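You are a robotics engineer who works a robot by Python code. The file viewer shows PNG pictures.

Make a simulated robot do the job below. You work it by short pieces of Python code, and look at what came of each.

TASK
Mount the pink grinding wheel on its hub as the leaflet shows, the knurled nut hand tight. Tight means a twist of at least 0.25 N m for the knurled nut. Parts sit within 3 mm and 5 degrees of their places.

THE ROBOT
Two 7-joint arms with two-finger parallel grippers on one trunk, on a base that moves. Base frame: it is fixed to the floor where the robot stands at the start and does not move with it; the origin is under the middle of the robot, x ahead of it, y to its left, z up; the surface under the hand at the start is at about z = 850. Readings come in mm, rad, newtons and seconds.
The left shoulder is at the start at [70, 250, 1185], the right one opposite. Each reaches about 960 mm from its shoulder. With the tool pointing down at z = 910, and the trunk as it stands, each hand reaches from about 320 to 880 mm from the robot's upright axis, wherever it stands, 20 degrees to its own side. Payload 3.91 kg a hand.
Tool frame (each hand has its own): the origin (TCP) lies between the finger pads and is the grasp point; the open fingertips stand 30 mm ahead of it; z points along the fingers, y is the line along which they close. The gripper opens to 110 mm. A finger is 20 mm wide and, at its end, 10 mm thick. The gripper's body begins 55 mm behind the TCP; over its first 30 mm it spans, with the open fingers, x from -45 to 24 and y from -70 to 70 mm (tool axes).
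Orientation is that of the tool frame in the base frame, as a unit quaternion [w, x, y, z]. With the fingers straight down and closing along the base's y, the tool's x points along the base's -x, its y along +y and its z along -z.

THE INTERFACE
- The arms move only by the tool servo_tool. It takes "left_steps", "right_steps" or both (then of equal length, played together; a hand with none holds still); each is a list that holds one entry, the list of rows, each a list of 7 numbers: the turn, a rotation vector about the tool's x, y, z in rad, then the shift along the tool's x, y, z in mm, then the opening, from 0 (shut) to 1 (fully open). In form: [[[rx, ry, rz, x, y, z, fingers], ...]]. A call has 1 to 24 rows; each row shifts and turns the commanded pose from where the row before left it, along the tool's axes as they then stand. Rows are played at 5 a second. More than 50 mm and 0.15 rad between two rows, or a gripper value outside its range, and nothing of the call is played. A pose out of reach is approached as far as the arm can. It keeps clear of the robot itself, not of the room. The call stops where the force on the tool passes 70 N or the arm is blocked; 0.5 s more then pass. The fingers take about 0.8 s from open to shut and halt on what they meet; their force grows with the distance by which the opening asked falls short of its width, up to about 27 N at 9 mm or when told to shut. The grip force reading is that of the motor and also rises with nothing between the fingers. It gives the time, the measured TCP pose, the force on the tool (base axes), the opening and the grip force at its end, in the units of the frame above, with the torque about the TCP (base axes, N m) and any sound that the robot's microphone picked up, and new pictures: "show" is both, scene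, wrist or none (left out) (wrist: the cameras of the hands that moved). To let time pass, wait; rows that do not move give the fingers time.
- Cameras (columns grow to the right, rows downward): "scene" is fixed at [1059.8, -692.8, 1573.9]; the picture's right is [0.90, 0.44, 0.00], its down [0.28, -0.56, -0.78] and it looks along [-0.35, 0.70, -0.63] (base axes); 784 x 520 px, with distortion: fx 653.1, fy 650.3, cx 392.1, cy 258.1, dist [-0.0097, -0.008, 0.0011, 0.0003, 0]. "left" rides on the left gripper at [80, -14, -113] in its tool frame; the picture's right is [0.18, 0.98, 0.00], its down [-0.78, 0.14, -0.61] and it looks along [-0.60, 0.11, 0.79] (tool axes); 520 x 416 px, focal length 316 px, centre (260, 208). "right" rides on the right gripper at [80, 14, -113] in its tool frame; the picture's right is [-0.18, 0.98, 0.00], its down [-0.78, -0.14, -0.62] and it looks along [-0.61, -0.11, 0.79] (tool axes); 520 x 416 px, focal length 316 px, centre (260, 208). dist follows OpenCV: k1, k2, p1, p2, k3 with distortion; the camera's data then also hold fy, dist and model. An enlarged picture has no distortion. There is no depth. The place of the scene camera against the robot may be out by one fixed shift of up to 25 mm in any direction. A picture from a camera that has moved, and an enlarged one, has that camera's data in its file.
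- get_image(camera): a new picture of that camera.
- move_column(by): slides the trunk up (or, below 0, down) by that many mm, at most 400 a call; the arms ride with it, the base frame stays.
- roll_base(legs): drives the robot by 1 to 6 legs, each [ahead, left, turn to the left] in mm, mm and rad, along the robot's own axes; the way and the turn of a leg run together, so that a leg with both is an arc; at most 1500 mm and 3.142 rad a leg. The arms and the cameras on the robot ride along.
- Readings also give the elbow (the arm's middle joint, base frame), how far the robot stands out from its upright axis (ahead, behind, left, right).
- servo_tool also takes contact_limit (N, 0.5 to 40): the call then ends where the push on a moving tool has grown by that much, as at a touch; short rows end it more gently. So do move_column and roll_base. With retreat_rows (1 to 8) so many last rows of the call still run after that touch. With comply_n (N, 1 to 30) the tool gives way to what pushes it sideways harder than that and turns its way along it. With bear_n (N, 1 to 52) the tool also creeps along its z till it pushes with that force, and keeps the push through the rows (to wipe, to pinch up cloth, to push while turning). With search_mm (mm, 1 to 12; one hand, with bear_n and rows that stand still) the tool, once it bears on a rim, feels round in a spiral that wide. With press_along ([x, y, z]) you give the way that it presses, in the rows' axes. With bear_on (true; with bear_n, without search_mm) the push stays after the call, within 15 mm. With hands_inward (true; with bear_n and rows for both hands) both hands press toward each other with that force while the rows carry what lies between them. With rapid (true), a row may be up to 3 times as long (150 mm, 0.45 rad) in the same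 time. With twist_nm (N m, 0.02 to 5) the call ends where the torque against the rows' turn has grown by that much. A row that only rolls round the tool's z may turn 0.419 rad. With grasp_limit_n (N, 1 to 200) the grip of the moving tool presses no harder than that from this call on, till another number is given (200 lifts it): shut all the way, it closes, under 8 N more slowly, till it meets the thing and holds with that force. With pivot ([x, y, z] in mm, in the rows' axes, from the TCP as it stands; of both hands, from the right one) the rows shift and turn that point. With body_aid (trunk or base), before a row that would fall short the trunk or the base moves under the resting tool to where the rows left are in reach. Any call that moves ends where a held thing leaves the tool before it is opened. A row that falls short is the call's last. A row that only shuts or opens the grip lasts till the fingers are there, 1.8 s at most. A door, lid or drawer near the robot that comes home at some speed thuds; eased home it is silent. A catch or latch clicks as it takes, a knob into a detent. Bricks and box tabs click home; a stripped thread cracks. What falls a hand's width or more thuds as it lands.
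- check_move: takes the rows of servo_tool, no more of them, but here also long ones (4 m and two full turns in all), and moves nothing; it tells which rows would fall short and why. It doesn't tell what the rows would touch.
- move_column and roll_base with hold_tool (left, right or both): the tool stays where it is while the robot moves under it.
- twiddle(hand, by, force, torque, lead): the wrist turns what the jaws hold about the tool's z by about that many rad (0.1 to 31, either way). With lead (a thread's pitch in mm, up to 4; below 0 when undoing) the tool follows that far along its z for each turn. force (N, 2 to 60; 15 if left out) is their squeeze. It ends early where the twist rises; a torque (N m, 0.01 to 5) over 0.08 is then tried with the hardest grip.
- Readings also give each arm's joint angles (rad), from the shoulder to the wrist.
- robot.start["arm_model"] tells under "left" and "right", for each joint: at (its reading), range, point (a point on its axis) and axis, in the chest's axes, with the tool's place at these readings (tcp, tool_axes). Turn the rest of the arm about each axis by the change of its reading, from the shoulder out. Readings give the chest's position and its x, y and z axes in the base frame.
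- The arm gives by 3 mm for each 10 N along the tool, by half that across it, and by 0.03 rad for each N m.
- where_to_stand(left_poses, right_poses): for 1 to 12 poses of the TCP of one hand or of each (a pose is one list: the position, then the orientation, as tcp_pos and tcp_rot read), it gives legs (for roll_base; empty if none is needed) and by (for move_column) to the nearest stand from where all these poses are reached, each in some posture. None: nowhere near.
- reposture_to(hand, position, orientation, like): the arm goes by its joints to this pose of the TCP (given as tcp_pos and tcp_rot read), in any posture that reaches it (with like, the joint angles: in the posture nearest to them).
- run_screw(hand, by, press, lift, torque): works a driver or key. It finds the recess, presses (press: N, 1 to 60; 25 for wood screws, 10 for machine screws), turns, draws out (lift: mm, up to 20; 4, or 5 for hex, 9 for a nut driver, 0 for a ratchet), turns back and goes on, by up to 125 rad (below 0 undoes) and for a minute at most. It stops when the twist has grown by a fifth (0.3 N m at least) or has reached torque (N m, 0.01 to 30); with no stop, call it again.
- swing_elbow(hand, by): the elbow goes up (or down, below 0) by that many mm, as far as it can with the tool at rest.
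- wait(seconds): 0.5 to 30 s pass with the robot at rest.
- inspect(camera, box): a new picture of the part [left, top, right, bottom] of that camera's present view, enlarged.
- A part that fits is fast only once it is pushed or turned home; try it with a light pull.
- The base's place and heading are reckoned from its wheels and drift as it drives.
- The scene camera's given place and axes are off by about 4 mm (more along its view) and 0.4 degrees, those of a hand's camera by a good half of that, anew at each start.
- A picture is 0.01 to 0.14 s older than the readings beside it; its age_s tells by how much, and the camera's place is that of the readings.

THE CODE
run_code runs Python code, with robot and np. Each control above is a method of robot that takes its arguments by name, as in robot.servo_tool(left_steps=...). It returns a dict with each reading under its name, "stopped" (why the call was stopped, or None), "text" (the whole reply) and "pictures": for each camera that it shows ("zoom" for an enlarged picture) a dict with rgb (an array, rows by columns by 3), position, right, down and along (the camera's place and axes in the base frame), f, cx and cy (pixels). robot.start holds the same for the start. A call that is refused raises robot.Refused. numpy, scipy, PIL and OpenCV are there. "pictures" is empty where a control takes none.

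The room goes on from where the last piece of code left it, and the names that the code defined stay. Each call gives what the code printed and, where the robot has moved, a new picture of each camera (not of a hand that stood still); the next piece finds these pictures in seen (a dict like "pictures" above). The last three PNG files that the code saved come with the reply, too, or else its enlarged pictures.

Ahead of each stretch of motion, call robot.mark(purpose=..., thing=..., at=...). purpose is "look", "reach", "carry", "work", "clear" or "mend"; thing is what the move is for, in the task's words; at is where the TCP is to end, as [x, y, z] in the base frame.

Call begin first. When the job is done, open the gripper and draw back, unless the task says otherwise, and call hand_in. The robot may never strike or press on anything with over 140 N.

Request:
begin()

```text
The code runs in /workdir/runs/start0.
time: 0.0
left_tcp_pos: [607.5, 128.3, 1195.4]
left_tcp_rot: [0.0, 0.0, 1.0, 0.0]
left_ft_force: [-0.1, 0.0, -0.7]
left_ft_torque: [-0.01, 0.0, 0.0]
left_finger_gap: 110.1
left_grip_force: 0.0
left_joint angles: [1.714, 0.492, -1.244, 1.538, -1.452, 1.965, -2.053]
left_elbow: [426.3, 421.9, 1245.2]
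right_tcp_pos: [508.7, -303.1, 1238.2]
right_tcp_rot: [0.0, 0.0, 1.0, 0.001]
right_ft_force: [0.0, 0.0, 0.4]
right_ft_torque: [-0.01, 0.0, 0.01]
right_finger_gap: 110.2
right_grip_force: 0.0
right_joint angles: [-0.4, 2.386, 0.658, 1.834, -0.838, 1.47, -2.485]
right_elbow: [198.3, -515.9, 1454.3]
trunk travel left (down, up): [-620.0, 320.0]
robot x, y, heading: [-0.4, -2.7, 0.001]
stands out: [661.0, 290.0, 503.0, 604.0]
chest position: [4.5, 0.6, 1184.8]
chest axes: [[1.0, 0.0, -0.0038], [0.0, 1.0, 0.0006], [0.0038, -0.0006, 1.0]]
at 0 s; pictures: scene, right, left
```

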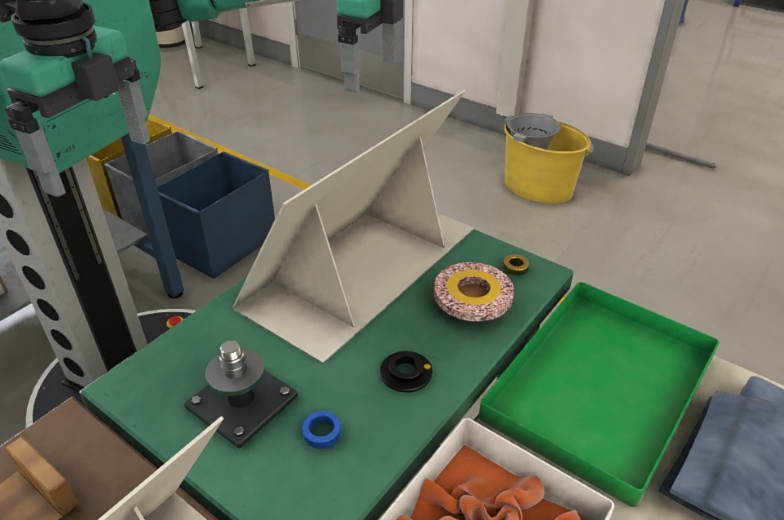

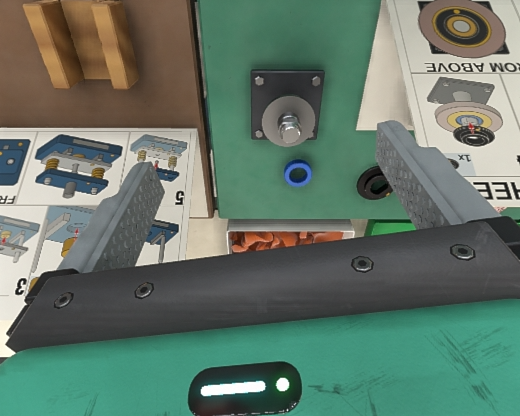

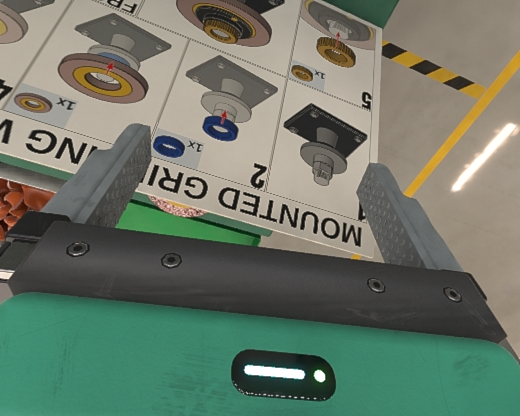

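```python
from PIL import Image
import cv2
print(robot.start.keys())
print(robot.start['arm_model'])
for k,p in robot.start['pictures'].items():
    print(k,{a:(b if a!='rgb' else b.shape) for a,b in p.items()})
def zoom(cam,box,name=None,rot=False):
    r=robot.inspect(camera=cam,box=box)
    p=r['pictures']['zoom']
    im=p['rgb']
    if name:
        Image.fromarray(np.ascontiguousarray(im[::-1,::-1] if rot else im)).save(name)
    return p
p=zoom('left',[0,0,200,160],'a.png',True)
print({a:(b if a!='rgb' else b.shape) for a,b in p.items()})
p=zoom('left',[130,0,390,210],'b.png',True)
p=zoom('right',[340,0,520,210],'c.png',True)
```

```text
dict_keys(['stopped', 'text', 'time', 'left_tcp_pos', 'left_tcp_rot', 'left_ft_force', 'left_ft_torque', 'left_finger_gap', 'left_grip_force', 'left_joint angles', 'left_elbow', 'right_tcp_pos', 'right_tcp_rot', 'right_ft_force', 'right_ft_torque', 'right_finger_gap', 'right_grip_force', 'right_joint angles', 'right_elbow', 'trunk travel left (down, up)', 'robot x, y, heading', 'stands out', 'chest position', 'chest axes', 'pictures', 'arm_model'])
{'left': {'at': [1.71391, 0.49148, -1.24477, 1.53694, -1.45142, 1.96472, -2.05181], 'range': [[-1.15192, 2.96706], [-0.40143, 2.56563], [-2.56563, 2.56563], [0.03491, 2.51327], [-2.86234, 2.86234], [-2.00713, 2.00713], [-3.00197, 3.00197]], 'point': [[65.5, 175.1, 0.5], [65.5, 250.7, 0.4], [170.2, 307.3, 15.9], [422.3, 422.8, 59.6], [489.7, 335.9, 107.8], [596.6, 129.9, 205.1], [596.9, 129.9, 150.1]], 'axis': [[0.0, -1.0, 0.0006], [-0.1464, 0.0006, 0.9892], [-0.8721, -0.472, -0.1288], [0.2882, -0.2829, -0.9148], [-0.4247, 0.8185, -0.3869], [0.8864, 0.4628, 0.006], [-0.0069, 0.0002, 1.0]], 'slides': [False, False, False, False, False, False, False], 'tcp': [597.9, 129.9, 15.1], 'tool_axes':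 [[-1.0, -0.0001, -0.0069], [-0.0001, 1.0, -0.0002], [0.0069, -0.0002, -1.0]]}, 'right': {'at': [-0.40038, 2.38534, 0.65747, 1.83417, -0.83741, 1.46887, -2.48483], 'range': [[-1.15192, 2.96706], [-0.40143, 2.56563], [-2.56563, 2.56563], [0.03491, 2.51327], [-2.86234, 2.86234], [-2.00713, 2.00713], [-3.00197, 3.00197]], 'point': [[65.5, -173.7, 0.7], [65.5, -249.3, 0.7], [99.2, -331.6, 81.3], [195.7, -514.8, 270.9], [299.1, -453.8, 272.8], [497.4, -300.8, 248.5], [497.8, -300.8, 193.5]], 'axis': [[0.0, -1.0, 0.0006], [-0.9224, 0.0002, 0.3862], [0.2809, -0.6859, 0.6713], [-0.3539, 0.5761, 0.7368], [0.7882, 0.6078, -0.0967], [-0.6109, 0.7917, -0.0039], [0.0064, 0.0, -1.0]], 'slides': [False, False, False, False, False, False, False], 'tcp': [498.6, -300.8, 58.5], 'tool_axes': [[-1.0, -0.0006, -0.0064], [-0.0006, 1.0, 0.0], [0.0064, 0.0, -1.0]]}}
scene {'position': array([1059.8, -692.8, 1573.9]), 'right': array([0.8962, 0.4437, 0.    ]), 'down': array([ 0.2778, -0.5611, -0.7797]), 'along': array([-0.3459,  0.6988, -0.6261]), 'f': 653.1, 'cx': 392.1, 'cy': 258.1, 'fy': 650.3, 'dist': array([-0.0097, -0.008 ,  0.0011,  0.0003,  0.    ]), 'model': 'radial', 'age_s': 0.085, 'rgb': (520, 784, 3)}
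right {'position': array([ 428.2, -287.5, 1350.4]), 'right': array([0.1773, 0.9841, 0.002 ]), 'down': array([ 0.7749, -0.1409,  0.6162]), 'along': array([ 0.6067, -0.1077, -0.7875]), 'f': 316.4, 'cx': 260.0, 'cy': 208.0, 'age_s': 0.103, 'rgb': (416, 520, 3)}
left {'position': array([ 528.5,  114.5, 1308.4]), 'right': array([-0.1777,  0.9841,  0.001 ]), 'down': array([0.7758, 0.1395, 0.6154]), 'along': array([ 0.6054,  0.1102, -0.7882]), 'f': 316.4, 'cx': 260.0, 'cy': 208.0, 'age_s': 0.103, 'rgb': (416, 520, 3)}
{'position': array([ 528.5,  114.5, 1308.4]), 'right': array([-0.1777,  0.9841,  0.001 ]), 'down': array([0.7758, 0.1395, 0.6154]), 'along': array([ 0.6054,  0.1102, -0.7882]), 'f': 822.5, 'cx': 676.0, 'cy': 540.8, 'age_s': 0.103, 'rgb': (416, 520, 3)}
at 0 s; pictures: a.png, b.png, c.png
```

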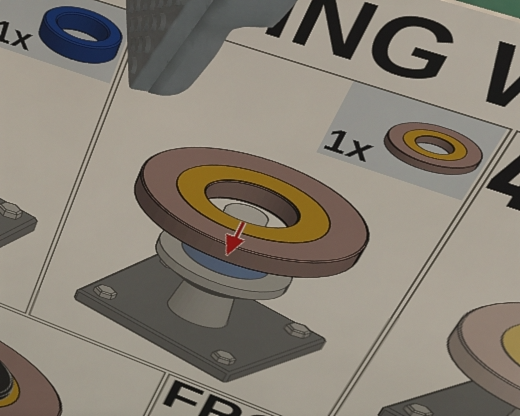

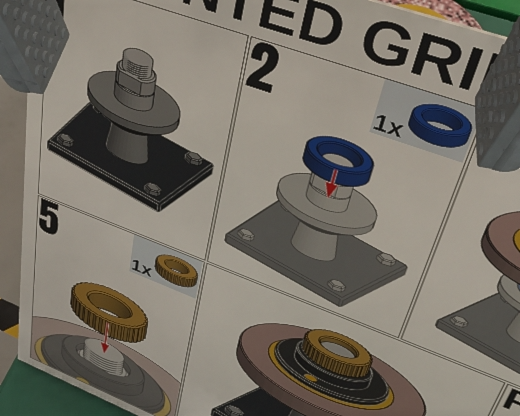

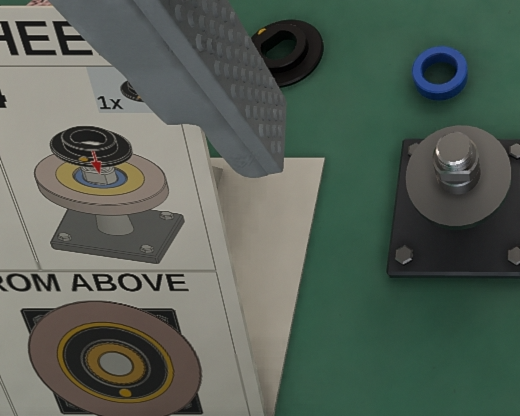

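```python
def zoom(cam,box,name=None,rot=False,up=2):
    r=robot.inspect(camera=cam,box=box)
    p=r['pictures']['zoom']
    im=p['rgb']
    if name:
        im=np.ascontiguousarray(im[::-1,::-1] if rot else im)
        if up!=1: im=cv2.resize(im,None,fx=up,fy=up,interpolation=cv2.INTER_CUBIC)
        Image.fromarray(im).save(name)
    return p
p=zoom('right',[420,70,520,150],'a.png',True)
p=zoom('right',[410,0,520,88],'b.png',True)
pH=zoom('right',[240,66,340,146],'c.png',False)
```

```text
at 0 s; pictures: a.png, b.png, c.png
```

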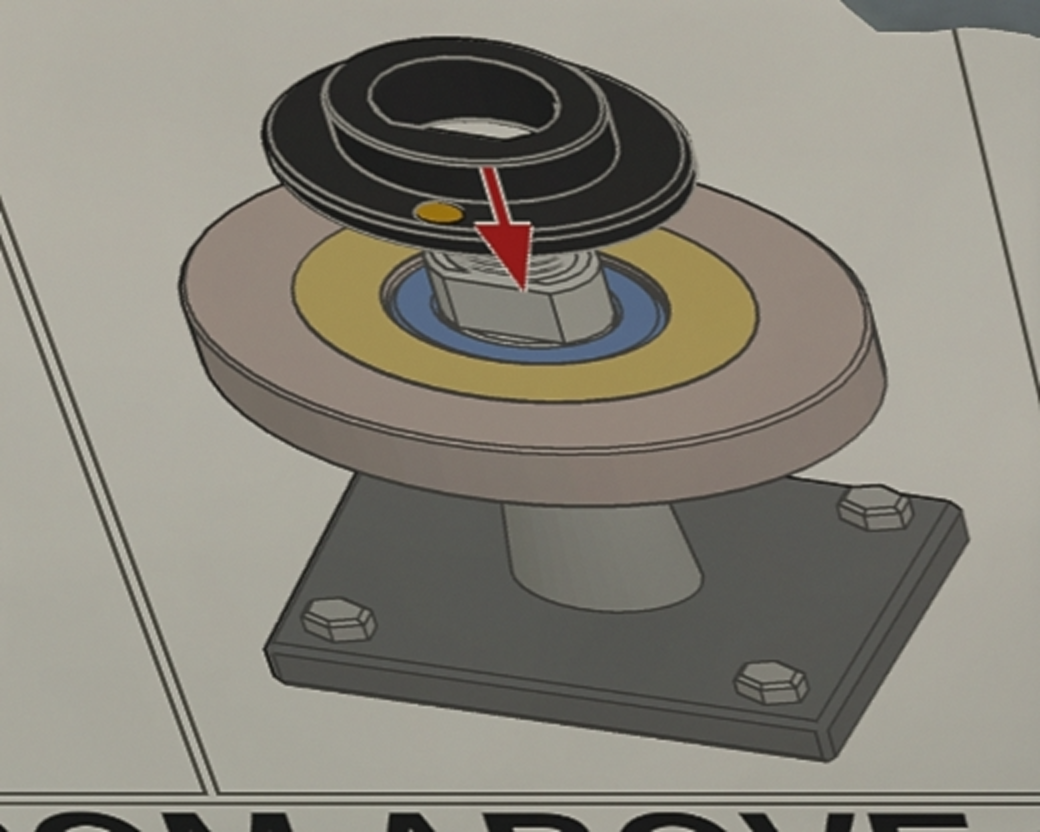

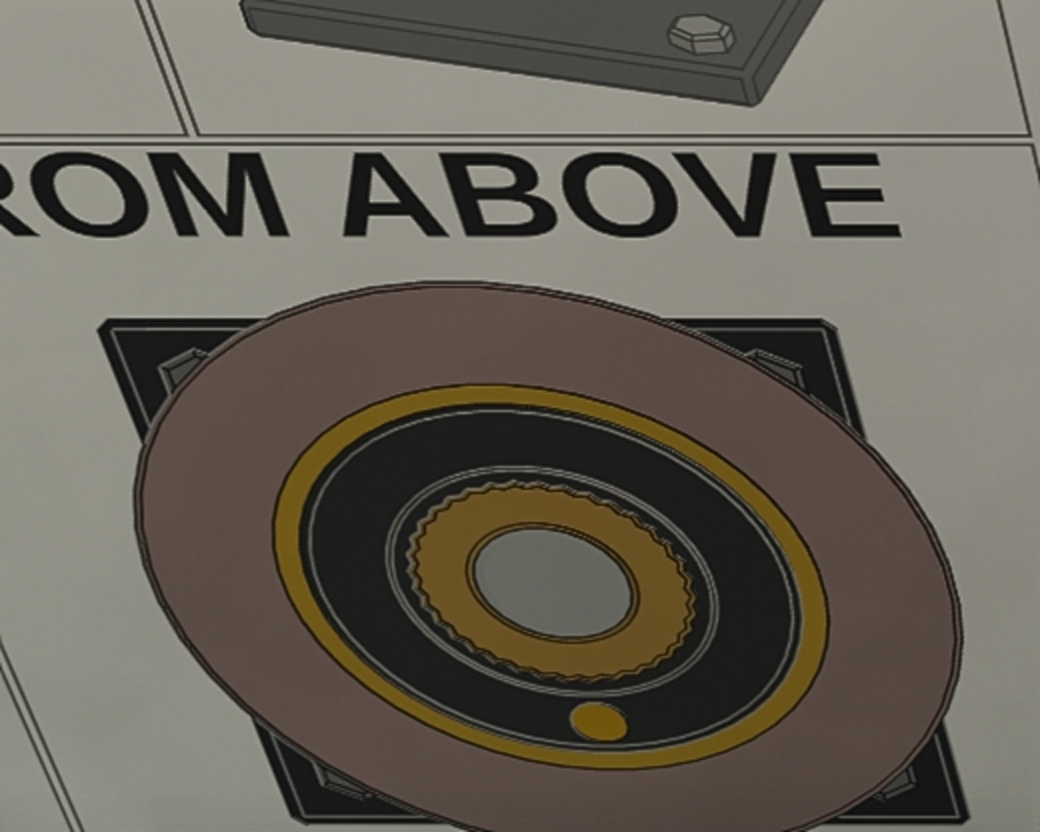

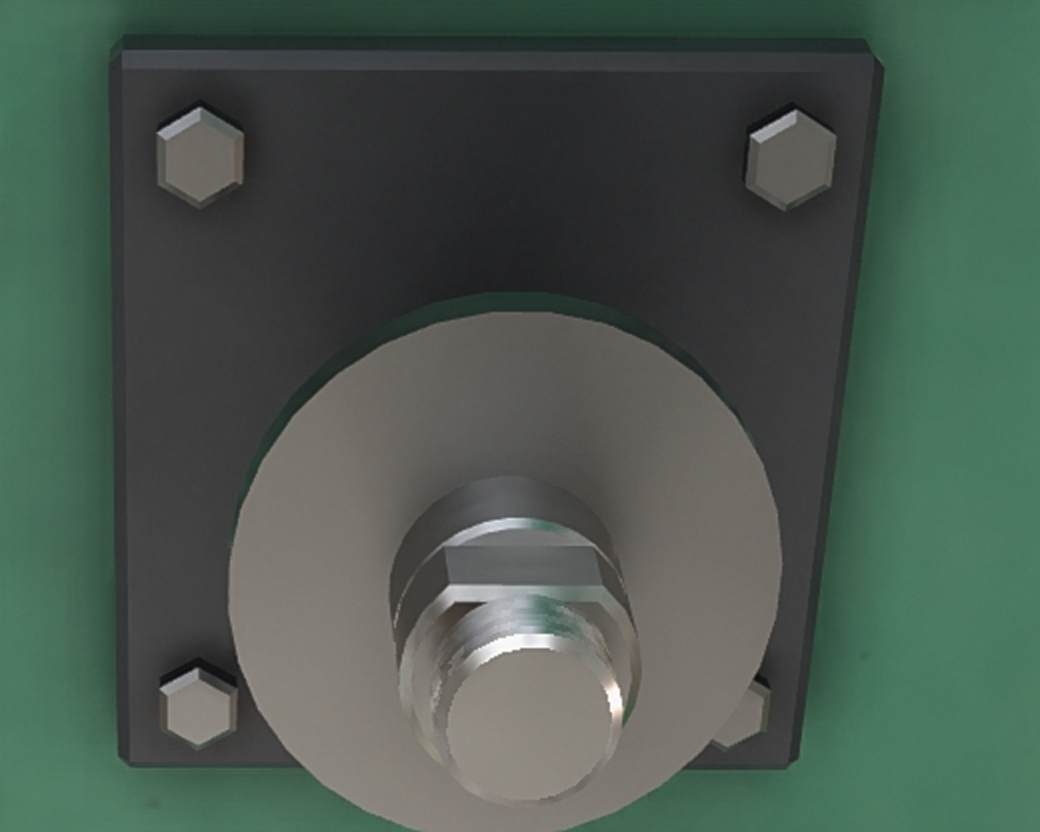

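```python
sH=zoom('scene',[170,335,350,455],'a.png',up=1.5)
sF=zoom('scene',[360,340,450,400],'b.png',up=1.5)
sW=zoom('scene',[420,240,550,326],'c.png',up=1.5)
for p in (sH,sF,sW): print({a:(b if a!='rgb' else b.shape) for a,b in p.items()})
```

```text
{'position': array([1059.8, -692.8, 1573.9]), 'right': array([0.8962, 0.4437, 0.    ]), 'down': array([ 0.2778, -0.5611, -0.7797]), 'along': array([-0.3459,  0.6988, -0.6261]), 'f': 2816.0, 'cx': 962.5, 'cy': -333.1, 'age_s': 0.085, 'rgb': (521, 784, 3)}
{'position': array([1059.8, -692.8, 1573.9]), 'right': array([0.8962, 0.4437, 0.    ]), 'down': array([ 0.2778, -0.5611, -0.7797]), 'along': array([-0.3459,  0.6988, -0.6261]), 'f': 5643.5, 'cx': 280.6, 'cy': -710.7, 'age_s': 0.085, 'rgb': (521, 784, 3)}
{'position': array([1059.8, -692.8, 1573.9]), 'right': array([0.8962, 0.4437, 0.    ]), 'down': array([ 0.2778, -0.5611, -0.7797]), 'along': array([-0.3459,  0.6988, -0.6261]), 'f': 3933.8, 'cx': -167.9, 'cy': 109.6, 'age_s': 0.085, 'rgb': (521, 784, 3)}
at 0 s; pictures: a.png, b.png, c.png
```

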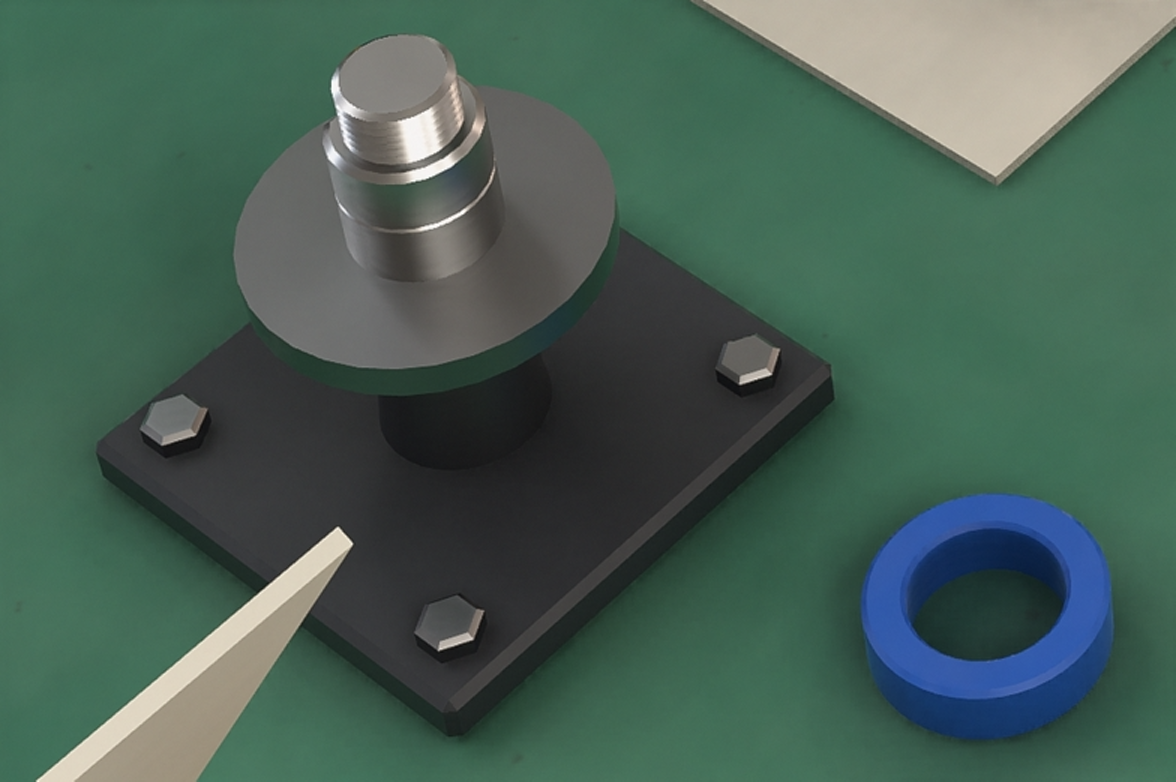

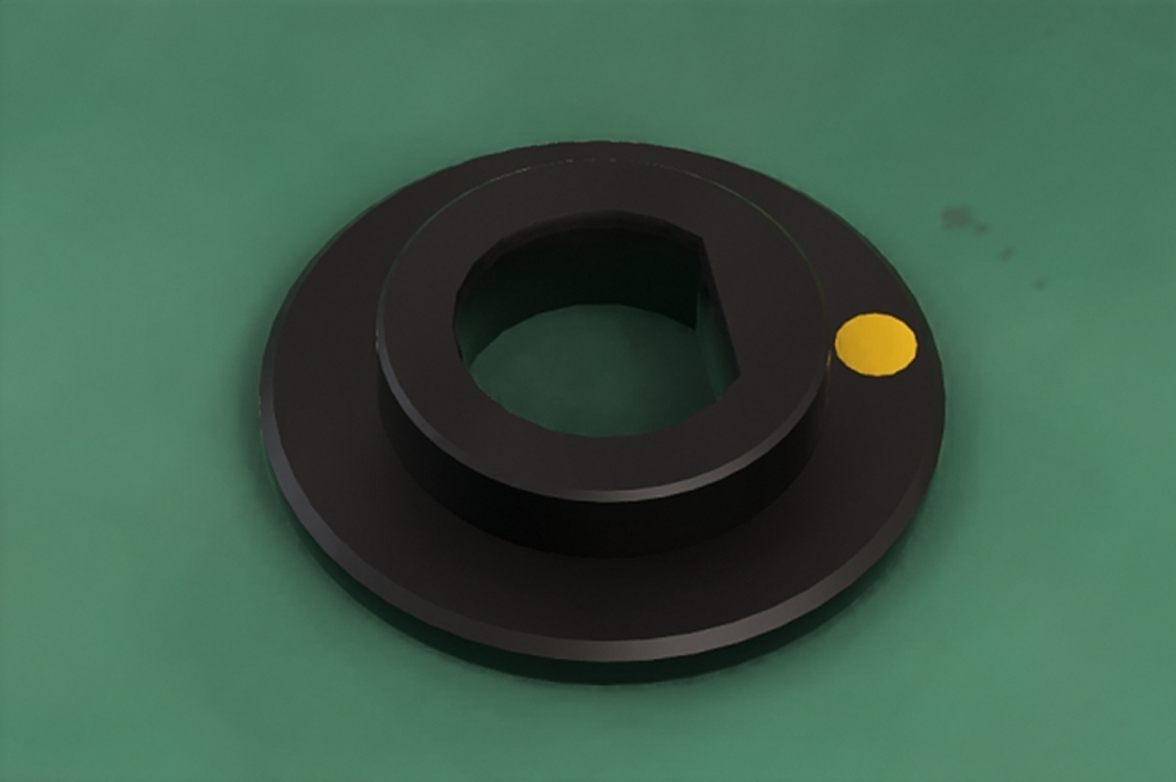

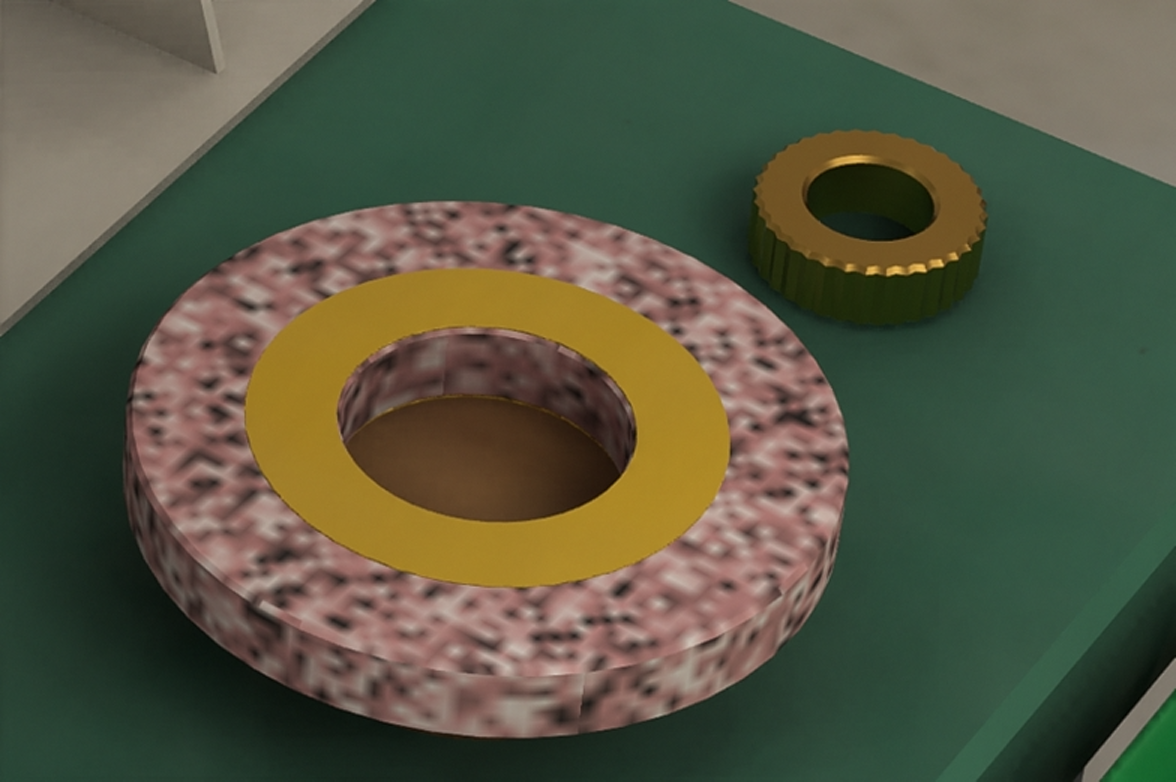

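```python
from scipy.spatial.transform import Rotation as Rot
from scipy.optimize import least_squares
np.set_printoptions(precision=3,suppress=True,linewidth=150)
def ray(p,u,v,up=1):
    u=(u+0.5)/up-0.5; v=(v+0.5)/up-0.5
    d=np.array(p['along'])+np.array(p['right'])*(u-p['cx'])/p['f']+np.array(p['down'])*(v-p['cy'])/p.get('fy',p['f'])
    return np.array(p['position'],float),d/np.linalg.norm(d)
def onz(p,u,v,z,up=1):
    o,d=ray(p,u,v,up); return o+d*(z-o[2])/d[2]
def proj(p,X,up=1):
    X=np.atleast_2d(X)-p['position']
    M=np.linalg.inv(np.array([p['right'],p['down'],p['along']]).T)
    Y=X@M.T
    return (np.c_[p['cx']+p['f']*Y[:,0]/Y[:,2],p['cy']+p.get('fy',p['f'])*Y[:,1]/Y[:,2]]+0.5)*up-0.5
def tri(*rs):
    A=np.zeros((3,3));b=np.zeros(3)
    for o,d in rs:
        P=np.eye(3)-np.outer(d,d);A+=P;b+=P@o
    X=np.linalg.solve(A,b)
    return X,[np.round((np.eye(3)-np.outer(d,d))@(o-X),1) for o,d in rs]
for a,b in [((200,160),(174,416)),((198,709),(449,617)),((735,714),(748,355)),((529,724),(395,73))]:
    print(tri(ray(pH,*a,2),ray(sH,*b,1.5)))
def fitc(p,pts,z,up=1):
    P=np.array([onz(p,u,v,z,up)[:2] for u,v in pts])
    A=np.c_[2*P,np.ones(len(P))]; s=np.linalg.lstsq(A,(P**2).sum(1),rcond=None)[0]
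    r=np.sqrt(s[2]+s[0]**2+s[1]**2)
    return s[:2],2*r,np.round(np.linalg.norm(P-s[:2],axis=1)-r,2)
for z in (875,885,895):
    print('wheel',z,fitc(sW,[(127,405),(450,201),(849,460),(530,675),(260,604)],z,1.5), fitc(sW,[(337,412),(480,327),(637,435),(500,522)],z,1.5))
print('nut',fitc(sW,[(753,196),(860,130),(988,210),(885,274)],862,1.5))
print('bush',fitc(sH,[(863,605),(1000,493),(1112,590),(975,699)],865,1.5),fitc(sH,[(902,598),(995,521),(1072,585),(980,661)],865,1.5))
print('flange',fitc(sF,[(260,400),(600,141),(945,400),(605,661)],855,1.5),fitc(sF,[(376,335),(600,158),(830,330),(605,502)],868,1.5))
S=robot.start['pictures']['scene']
for n,uv in dict(b1=(235,308),b2=(324,361),b3=(472,229),t1=(81,392),t2=(574,270)).items(): print(n,onz(S,*uv,850))
pB=zoom('right',[265,145,335,201],'a.png')
pF=zoom('right',[345,155,415,211],'b.png')
```

```text
(array([ 568.023, -307.27 ,  873.468]), [array([-3.2, -5.1, -0.6]), array([3.2, 5.1, 0.6])])
(array([ 649.782, -322.506,  872.566]), [array([-3. , -5.1, -1. ]), array([3. , 5.1, 1. ])])
(array([ 666.15 , -239.915,  871.499]), [array([-2.7, -5. , -1.8]), array([2.7, 5. , 1.8])])
(array([ 616.922, -273.555,  966.005]), [array([-3.1, -5.5, -1.6]), array([3.1, 5.5, 1.6])])
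wheel 875 (array([825.554,  78.819]), np.float64(128.38291245211093), array([ 0.27, -0.14,  0.08,  0.08, -0.29])) (array([825.169,  79.797]), np.float64(53.29019155704168), array([ 0.14, -0.14,  0.14, -0.14]))
wheel 885 (array([828.906,  67.779]), np.float64(126.54598424422696), array([ 0.27, -0.14,  0.08,  0.08, -0.28])) (array([828.527,  68.742]), np.float64(52.52770491290774), array([ 0.14, -0.14,  0.14, -0.14]))
wheel 895 (array([832.257,  56.738]), np.float64(124.70905603636574), array([ 0.27, -0.14,  0.08,  0.08, -0.28])) (array([831.884,  57.688]), np.float64(51.76521826878577), array([ 0.13, -0.14,  0.14, -0.14]))
nut (array([863.654, 187.024]), np.float64(44.097286219380486), array([ 0.2 , -0.2 ,  0.21, -0.22]))
bush (array([ 742.27 , -259.783]), np.float64(50.359435119921834), array([-0.03,  0.03, -0.03,  0.03])) (array([ 741.677, -259.058]), np.float64(34.349580491786746), array([ 0.01, -0.01,  0.01, -0.01]))
flange (array([ 796.185, -114.601]), np.float64(76.3756945385364), array([ 0.04, -0.04,  0.04, -0.04])) (array([ 796.858, -116.306]), np.float64(50.29522056153384), array([-0.05,  0.05, -0.05,  0.05]))
b1 [ 489.739 -113.394  850.   ]
b2 [ 677.902 -148.289  850.   ]
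b3 [755.294 260.047 850.   ]
t1 [ 401.279 -350.551  850.   ]
t2 [956.694 225.246 850.   ]
at 0 s; pictures: a.png, b.png
```

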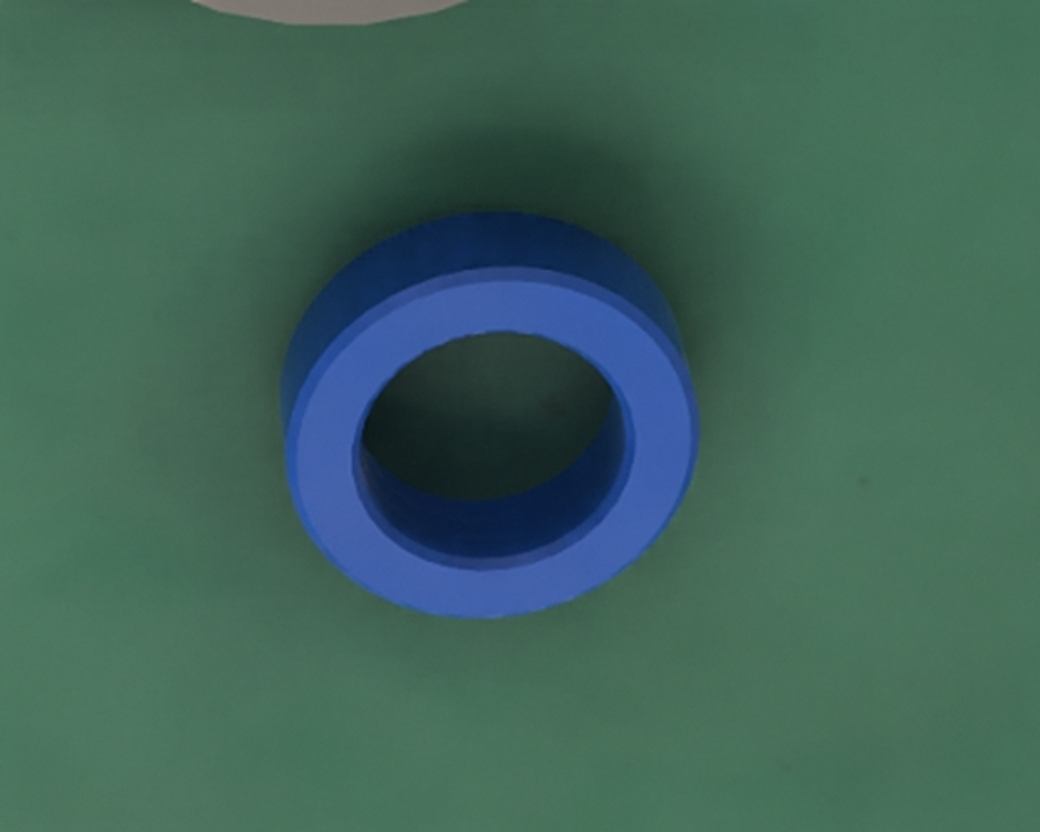

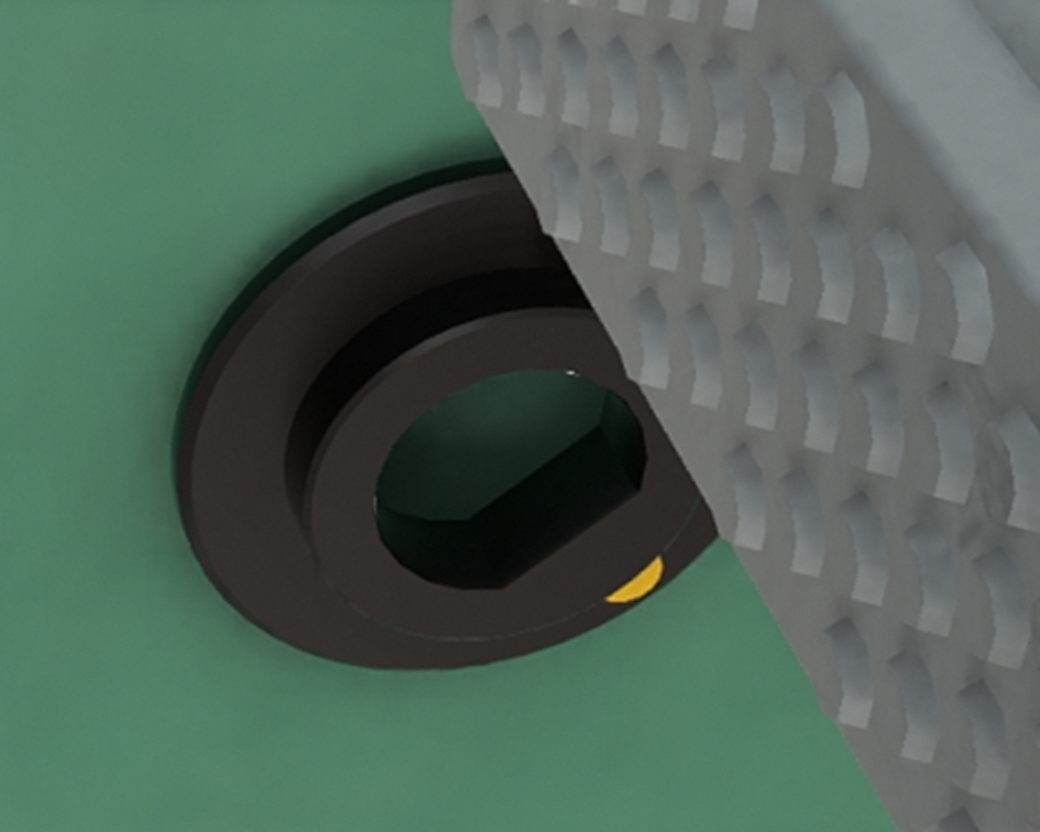

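```python
pFi=zoom('right',[350,105,470,201],'a.png')
sG=zoom('scene',[290,0,450,106],'b.png',up=1.5)
sG2=zoom('scene',[0,0,300,200],'c.png',up=1.5)
```

```text
at 0 s; pictures: a.png, b.png, c.png
```

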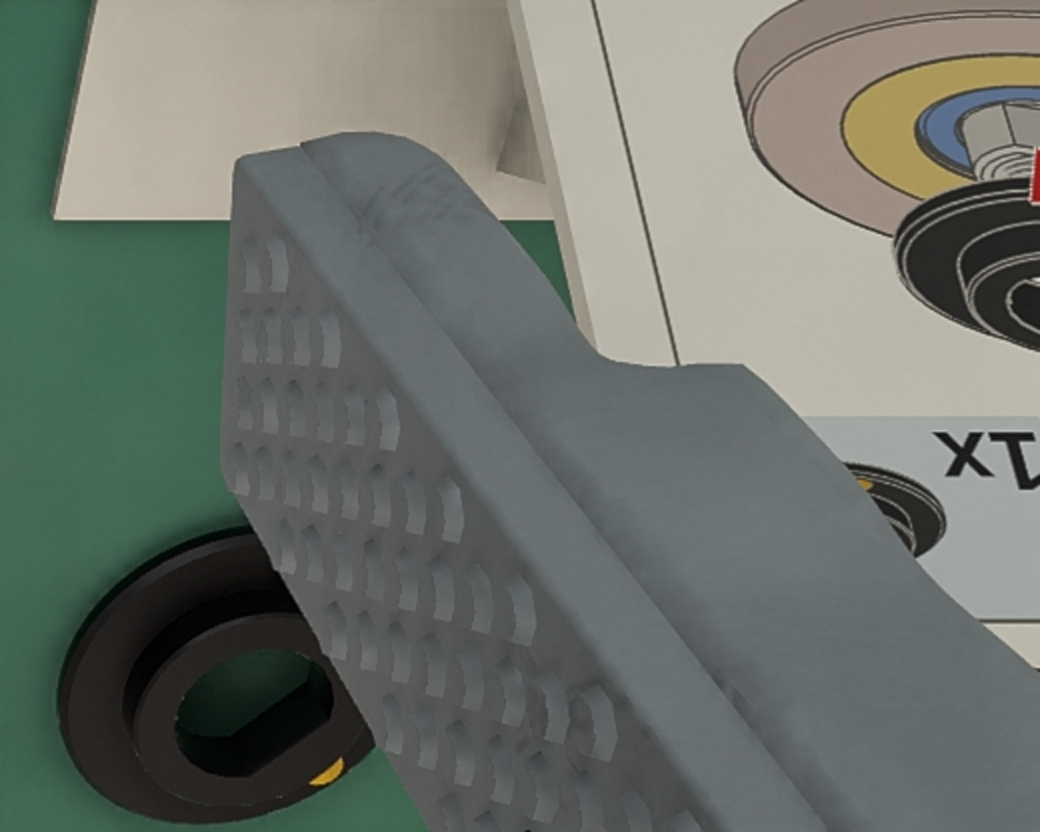

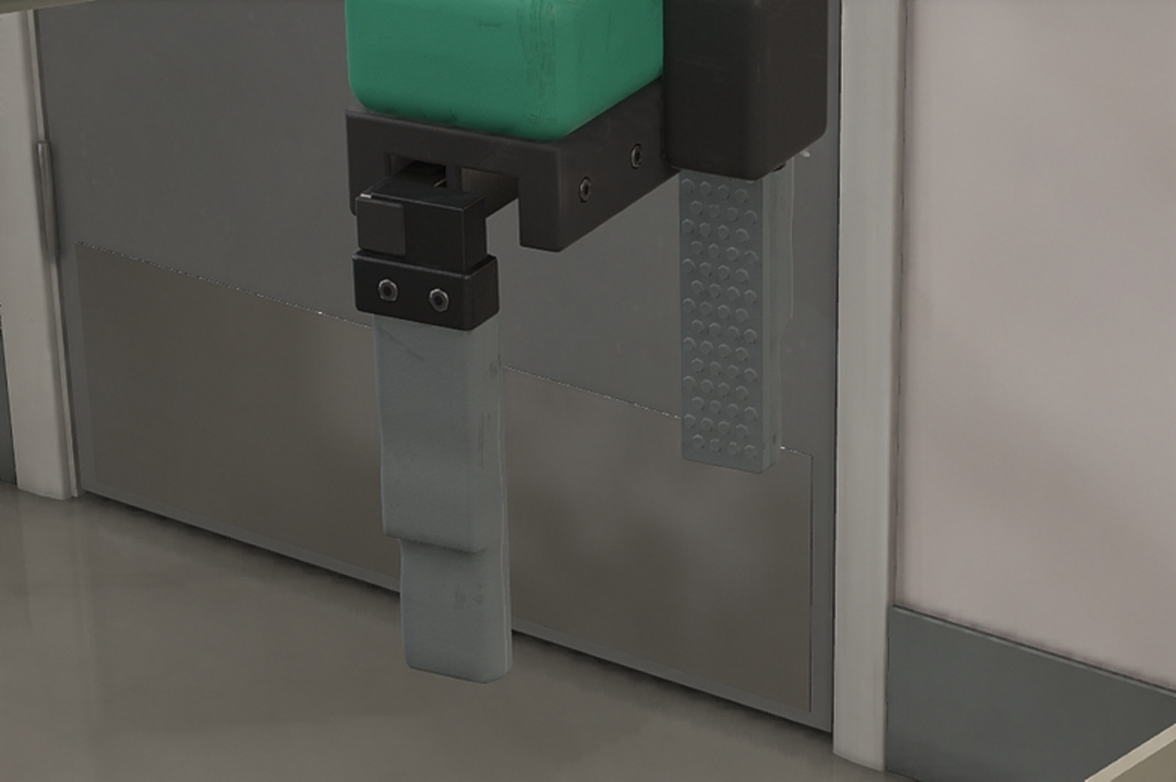

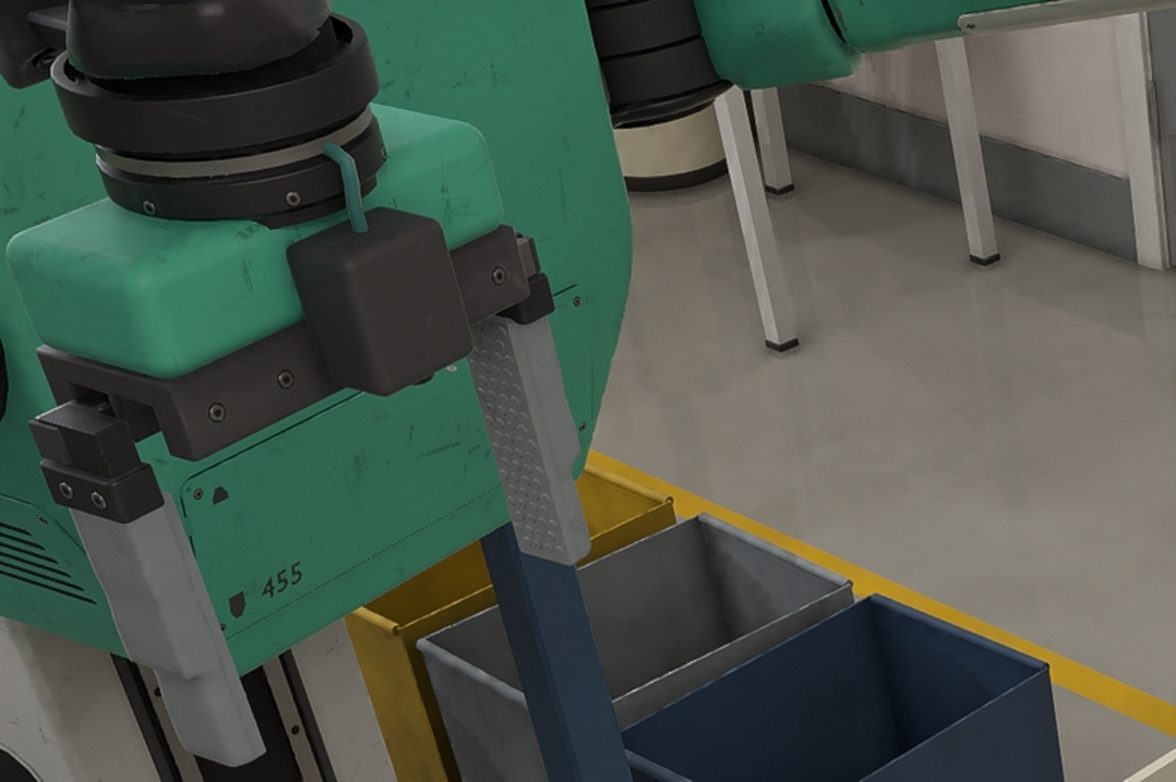

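```python
def onplane(p,u,v,n,c,up=1):
    o,d=ray(p,u,v,up); n=np.array(n,float); return o+d*(c-o@n)/(d@n)
T=np.array(robot.start['right_tcp_pos'])
for uv in [(238,157),(303,145),(350,132),(420,143),(470,195),(560,295),(600,355),(745,365),(830,450),(920,570),(1030,660),(760,830)]:
    print(uv,onplane(pFi,*uv,[1,0,0],T[0]-10,2)-T)
TL=np.array(robot.start['left_tcp_pos'])
known=[(sG,(682,460),TL+[-10,55,-30]),(sG,(762,473),TL+[10,55,-30]),(sG,(512,668),TL+[10,-55,-30]),(sG2,(522,556),T+[-10,55,-30]),(sG2,(568,566),T+[10,55,-30]),(sG2,(266,753),T+[10,-55,-30])]
prs=[((200,160),(174,416)),((198,709),(449,617)),((735,714),(748,355)),((529,724),(395,73))]
def corr(p,x):
    q=dict(p);R=Rot.from_rotvec(x[3:6]).as_matrix()
    q['position']=p['position']+x[:3]
    for k in('right','down','along'):q[k]=R@p[k]
    return q
def res(x):
    r=[]
    for p,uv,X in known:
        o,d=ray(corr(p,x),*uv,1.5); r+=list(np.cross(d,X-o)/1.5)
    for a,b in prs:
        r+=list(tri_raw(ray(pH,*a,2),ray(corr(sH,x),*b,1.5))/3)
    r+=list(x[3:6]/0.007)+list(x[:3]/20)
    return np.array(r)
def tri_raw(a,b):
    n=np.cross(a[1],b[1]);n/=np.linalg.norm(n);return np.array([(a[0]-b[0])@n])
sol=least_squares(res,np.zeros(6),x_scale=[1,1,1,.001,.001,.001]);xs=sol.x;print(xs,sol.fun)
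for a,b in prs: print(tri(ray(pH,*a,2),ray(corr(sH,xs),*b,1.5)))
print('bush',tri(ray(pB,493,449,2),ray(corr(sH,xs),987,591,1.5)))
print('leaflet foot',tri(ray(pFi,55,219,2),ray(corr(sH,xs),997,179,1.5)))
print('hubflange',tri(ray(pH,505,575,2),ray(corr(sH,xs),425,226,1.5)))
L=robot.start['pictures']['left'];Rr=robot.start['pictures']['right']
print('leaf top left',tri(ray(L,375,257),ray(corr(S,xs),464,91)))
```

```text
(238, 157) [-10.     60.429 -32.333]
(303, 145) [-10.     63.979 -32.482]
(350, 132) [-10.     66.706 -33.118]
(420, 143) [-10.     69.546 -30.392]
(470, 195) [-10.     69.77  -23.491]
(560, 295) [-10.     69.901 -11.639]
(600, 355) [-10.     69.411  -5.436]
(745, 365) [-10.     74.764  -2.556]
(830, 450) [-10.     74.928   5.537]
(920, 570) [-10.     74.105  15.363]
(1030, 660) [-10.     74.946  22.331]
(760, 830) [-10.     61.49   30.216]
[ -2.651 -12.869  -7.413   0.004  -0.003   0.004] [ 0.136  0.228  0.35  -0.228 -0.109  0.008  0.21  -0.138 -0.498  0.032  0.614  0.735 -0.431 -0.49   0.022  0.063 -0.132 -0.222  0.077  0.127  0.424
  0.177  0.53  -0.4    0.565 -0.133 -0.643 -0.371]
(array([ 567.251, -312.897,  864.289]), [array([0.1, 0.1, 0. ]), array([-0.1, -0.1, -0. ])])
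(array([ 649.774, -328.295,  864.768]), [array([0.1, 0.2, 0. ]), array([-0.1, -0.2, -0. ])])
(array([ 665.548, -244.987,  864.729]), [array([0.3, 0.5, 0.2]), array([-0.3, -0.5, -0.2])])
(array([ 616.307, -279.113,  958.987]), [array([0.1, 0.2, 0.1]), array([-0.1, -0.2, -0.1])])
bush (array([ 741.608, -273.208,  862.925]), [array([0.2, 0.3, 0.1]), array([-0.2, -0.3, -0.1])])
leaflet foot (array([ 678.717, -167.202,  849.658]), [array([0.2, 0.5, 0.2]), array([-0.2, -0.5, -0.2])])
hubflange (array([ 615.31 , -278.849,  913.638]), [array([0.2, 0.3, 0.1]), array([-0.2, -0.3, -0.1])])
leaf top left (array([ 713.469,  251.282, 1113.396]), [array([0.4, 0.5, 0.8]), array([-0.4, -0.5, -0.8])])
at 0 s; pictures: none, as the robot has not moved
```

```python
cH,cF,cW,cS=[corr(p,xs) for p in (sH,sF,sW,S)]
print('hub flange',fitc(pH,[(229,585),(520,311),(781,560),(330,368),(700,390)],913.6,2))
print('shaft base',fitc(pH,[(390,590),(510,476),(420,517),(590,515)],913.6,2))
print('shaft base s',fitc(cH,[(346,235),(420,280),(500,230),(380,271),(470,265)],913.6,1.5))
print('top',fitc(pH,[(447,725),(530,647),(609,722),(527,801)],959,2),fitc(pH,[(434,715),(530,634),(623,712),(527,807)],957,2))
for z in (941,942,943,944): print('flat',z,onz(pH,449,585,z,2),onz(pH,602,585,z,2))
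for z in (928,929,930): print('flat bottom',z,onz(pH,445,547,z,2),onz(pH,595,547,z,2))
print('bush',fitc(pB,[(287,460),(500,266),(699,432),(480,618)],862,2),fitc(cH,[(863,605),(1000,493),(1112,590),(975,699)],862,1.5))
for z in (846,848,850): print('bush bottom',z,onz(pB,495,211,z,2),onz(pB,500,266,862,2))
for z in (880,885,890,895,900):
    print('wheel',z,fitc(cW,[(127,405),(450,201),(849,460),(530,675),(260,604)],z,1.5)[:2], fitc(cW,[(337,412),(480,327),(637,435),(500,522)],z,1.5)[:2])
for dz in (14,16,18): print(dz,onz(cW,581,674,890,1.5),onz(cW,580,734,890-dz,1.5),onz(cW,445,329,890,1.5),onz(cW,443,396,890-dz,1.5))
print('nut',fitc(cW,[(753,196),(860,130),(988,210),(885,274)],860,1.5))
for dz in (10,12,14): print(dz,onz(cW,885,274,860,1.5),onz(cW,879,324,860-dz,1.5))
print('flange',fitc(cF,[(260,400),(600,141),(945,400),(605,661)],852,1.5),fitc(cF,[(376,335),(600,158),(830,330),(605,502)],863,1.5))
print(tri(ray(pF,641,490,2),ray(cF,702,237,1.5)),tri(ray(pF,503,588,2),ray(cF,740,376,1.5)))
print('dot',onz(cF,876,344,853,1.5))
for n,uv in dict(b1=(235,308),b2=(324,361),b3=(472,229),t1=(81,392),t2=(574,270)).items(): print(n,onz(cS,*uv,848))
print('leaf top right',onz(cS,285,203,1113),'other leaflet',onz(cS,221,418,1113))
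print('rib',onz(cS,353,326,850),onz(cS,444,246,850))
def cm(**k):
    r=robot.check_move(**k); print(r['text']); return r
r=cm(right_steps=[[[0,0,0,-233,30,355,0.7]]]); print(r.keys())
zoom('scene',[0,220,330,440],'a.png',up=1.5);
```

```text
hub flange (array([ 617.08 , -279.388]), np.float64(76.48079723846384), array([-0.5 , -0.14,  0.61,  0.85, -0.86]))
shaft base (array([ 616.896, -279.205]), np.float64(30.82883249574389), array([ 0.07,  0.14, -0.15, -0.06]))
shaft base s (array([ 614.453, -277.655]), np.float64(31.759933992468895), array([ 0.28,  0.19, -0.27, -0.6 ,  0.38]))
top (array([ 616.604, -279.045]), np.float64(21.011580442646995), array([-0.13,  0.13, -0.13,  0.13])) (array([ 617.117, -278.927]), np.float64(24.18940282386247), array([ 0.1 , -0.11,  0.1 , -0.09]))
flat 941 [ 603.843 -286.448  941.   ] [ 607.397 -266.816  941.   ]
flat 942 [ 603.414 -286.451  942.   ] [ 606.96  -266.867  942.   ]
flat 943 [ 602.985 -286.453  943.   ] [ 606.522 -266.917  943.   ]
flat 944 [ 602.556 -286.456  944.   ] [ 606.084 -266.968  944.   ]
flat bottom 928 [ 604.053 -286.233  928.   ] [ 607.621 -266.522  928.   ]
flat bottom 929 [ 603.636 -286.236  929.   ] [ 607.196 -266.572  929.   ]
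flat bottom 930 [ 603.22  -286.239  930.   ] [ 606.771 -266.622  930.   ]
bush (array([ 742.134, -272.847]), np.float64(50.28135420301304), array([-0.07,  0.07, -0.07,  0.07])) (array([ 741.538, -273.544]), np.float64(50.12931211289553), array([-0.06,  0.05, -0.05,  0.06]))
bush bottom 846 [ 718.904 -268.567  846.   ] [ 717.168 -269.353  862.   ]
bush bottom 848 [ 717.751 -268.643  848.   ] [ 717.168 -269.353  862.   ]
bush bottom 850 [ 716.599 -268.718  850.   ] [ 717.168 -269.353  862.   ]
wheel 880 (array([825.237,  56.247]), np.float64(126.71172260468771)) (array([824.863,  57.251]), np.float64(52.58165093382149))
wheel 885 (array([826.926,  50.698]), np.float64(125.78882333818198)) (array([826.555,  51.695]), np.float64(52.19867478853428))
wheel 890 (array([828.615,  45.149]), np.float64(124.86592407170237)) (array([828.246,  46.138]), np.float64(51.815698643313546))
wheel 895 (array([830.304,  39.599]), np.float64(123.94302480523397)) (array([829.938,  40.581]), np.float64(51.43272249805859))
wheel 900 (array([831.994,  34.05 ]), np.float64(123.02012553882284)) (array([831.63 ,  35.024]), np.float64(51.049746352814594))
14 [865.004  -6.226 890.   ] [865.939  -5.528 876.   ] [812.564  66.455 890.   ] [813.945  64.924 876.   ]
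16 [865.004  -6.226 890.   ] [865.385  -3.5   874.   ] [812.564  66.455 890.   ] [813.24   67.156 874.   ]
18 [865.004  -6.226 890.   ] [864.831  -1.472 872.   ] [812.564  66.455 890.   ] [812.536  69.388 872.   ]
nut (array([860.254, 172.66 ]), np.float64(44.00634436179832), array([ 0.18, -0.18,  0.19, -0.19]))
10 [869.605 152.956 860.   ] [870.551 150.415 850.   ]
12 [869.605 152.956 860.   ] [870.03  152.805 848.   ]
14 [869.605 152.956 860.   ] [869.509 155.194 846.   ]
flange (array([ 794.358, -128.273]), np.float64(76.132174536149), array([ 0.01, -0.01,  0.01, -0.01])) (array([ 794.27 , -128.427]), np.float64(50.27566931856629), array([-0.07,  0.07, -0.07,  0.07]))
(array([ 798.758, -111.377,  863.686]), [array([0.2, 0.4, 0.3]), array([-0.2, -0.4, -0.3])]) (array([ 811.139, -127.747,  863.545]), [array([0.2, 0.6, 0.4]), array([-0.2, -0.6, -0.4])])
dot [ 818.919 -108.827  853.   ]
b1 [ 490.648 -129.731  848.   ]
b2 [ 677.473 -163.354  848.   ]
b3 [752.05  245.033 848.   ]
t1 [ 404.732 -366.168  848.   ]
t2 [952.759 211.712 848.   ]
leaf top right [ 637.313 -159.19  1113.   ] other leaflet [ 773.245 -458.516 1113.   ]
rib [680.78  -81.972 850.   ] [726.779 170.707 850.   ]
right hand would fall short: row 1 (row 1: joint 1, 2 at its end (1 is at the shoulder); short by 108.0 mm and 0.0 rad; another posture of the arm reaches the last pose; with body_aid the robot looks for a place from which the rows are in reach)
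dict_keys(['stopped', 'text', 'right hand would fall short', 'pictures'])
at 0 s; pictures: scene, a.png
```

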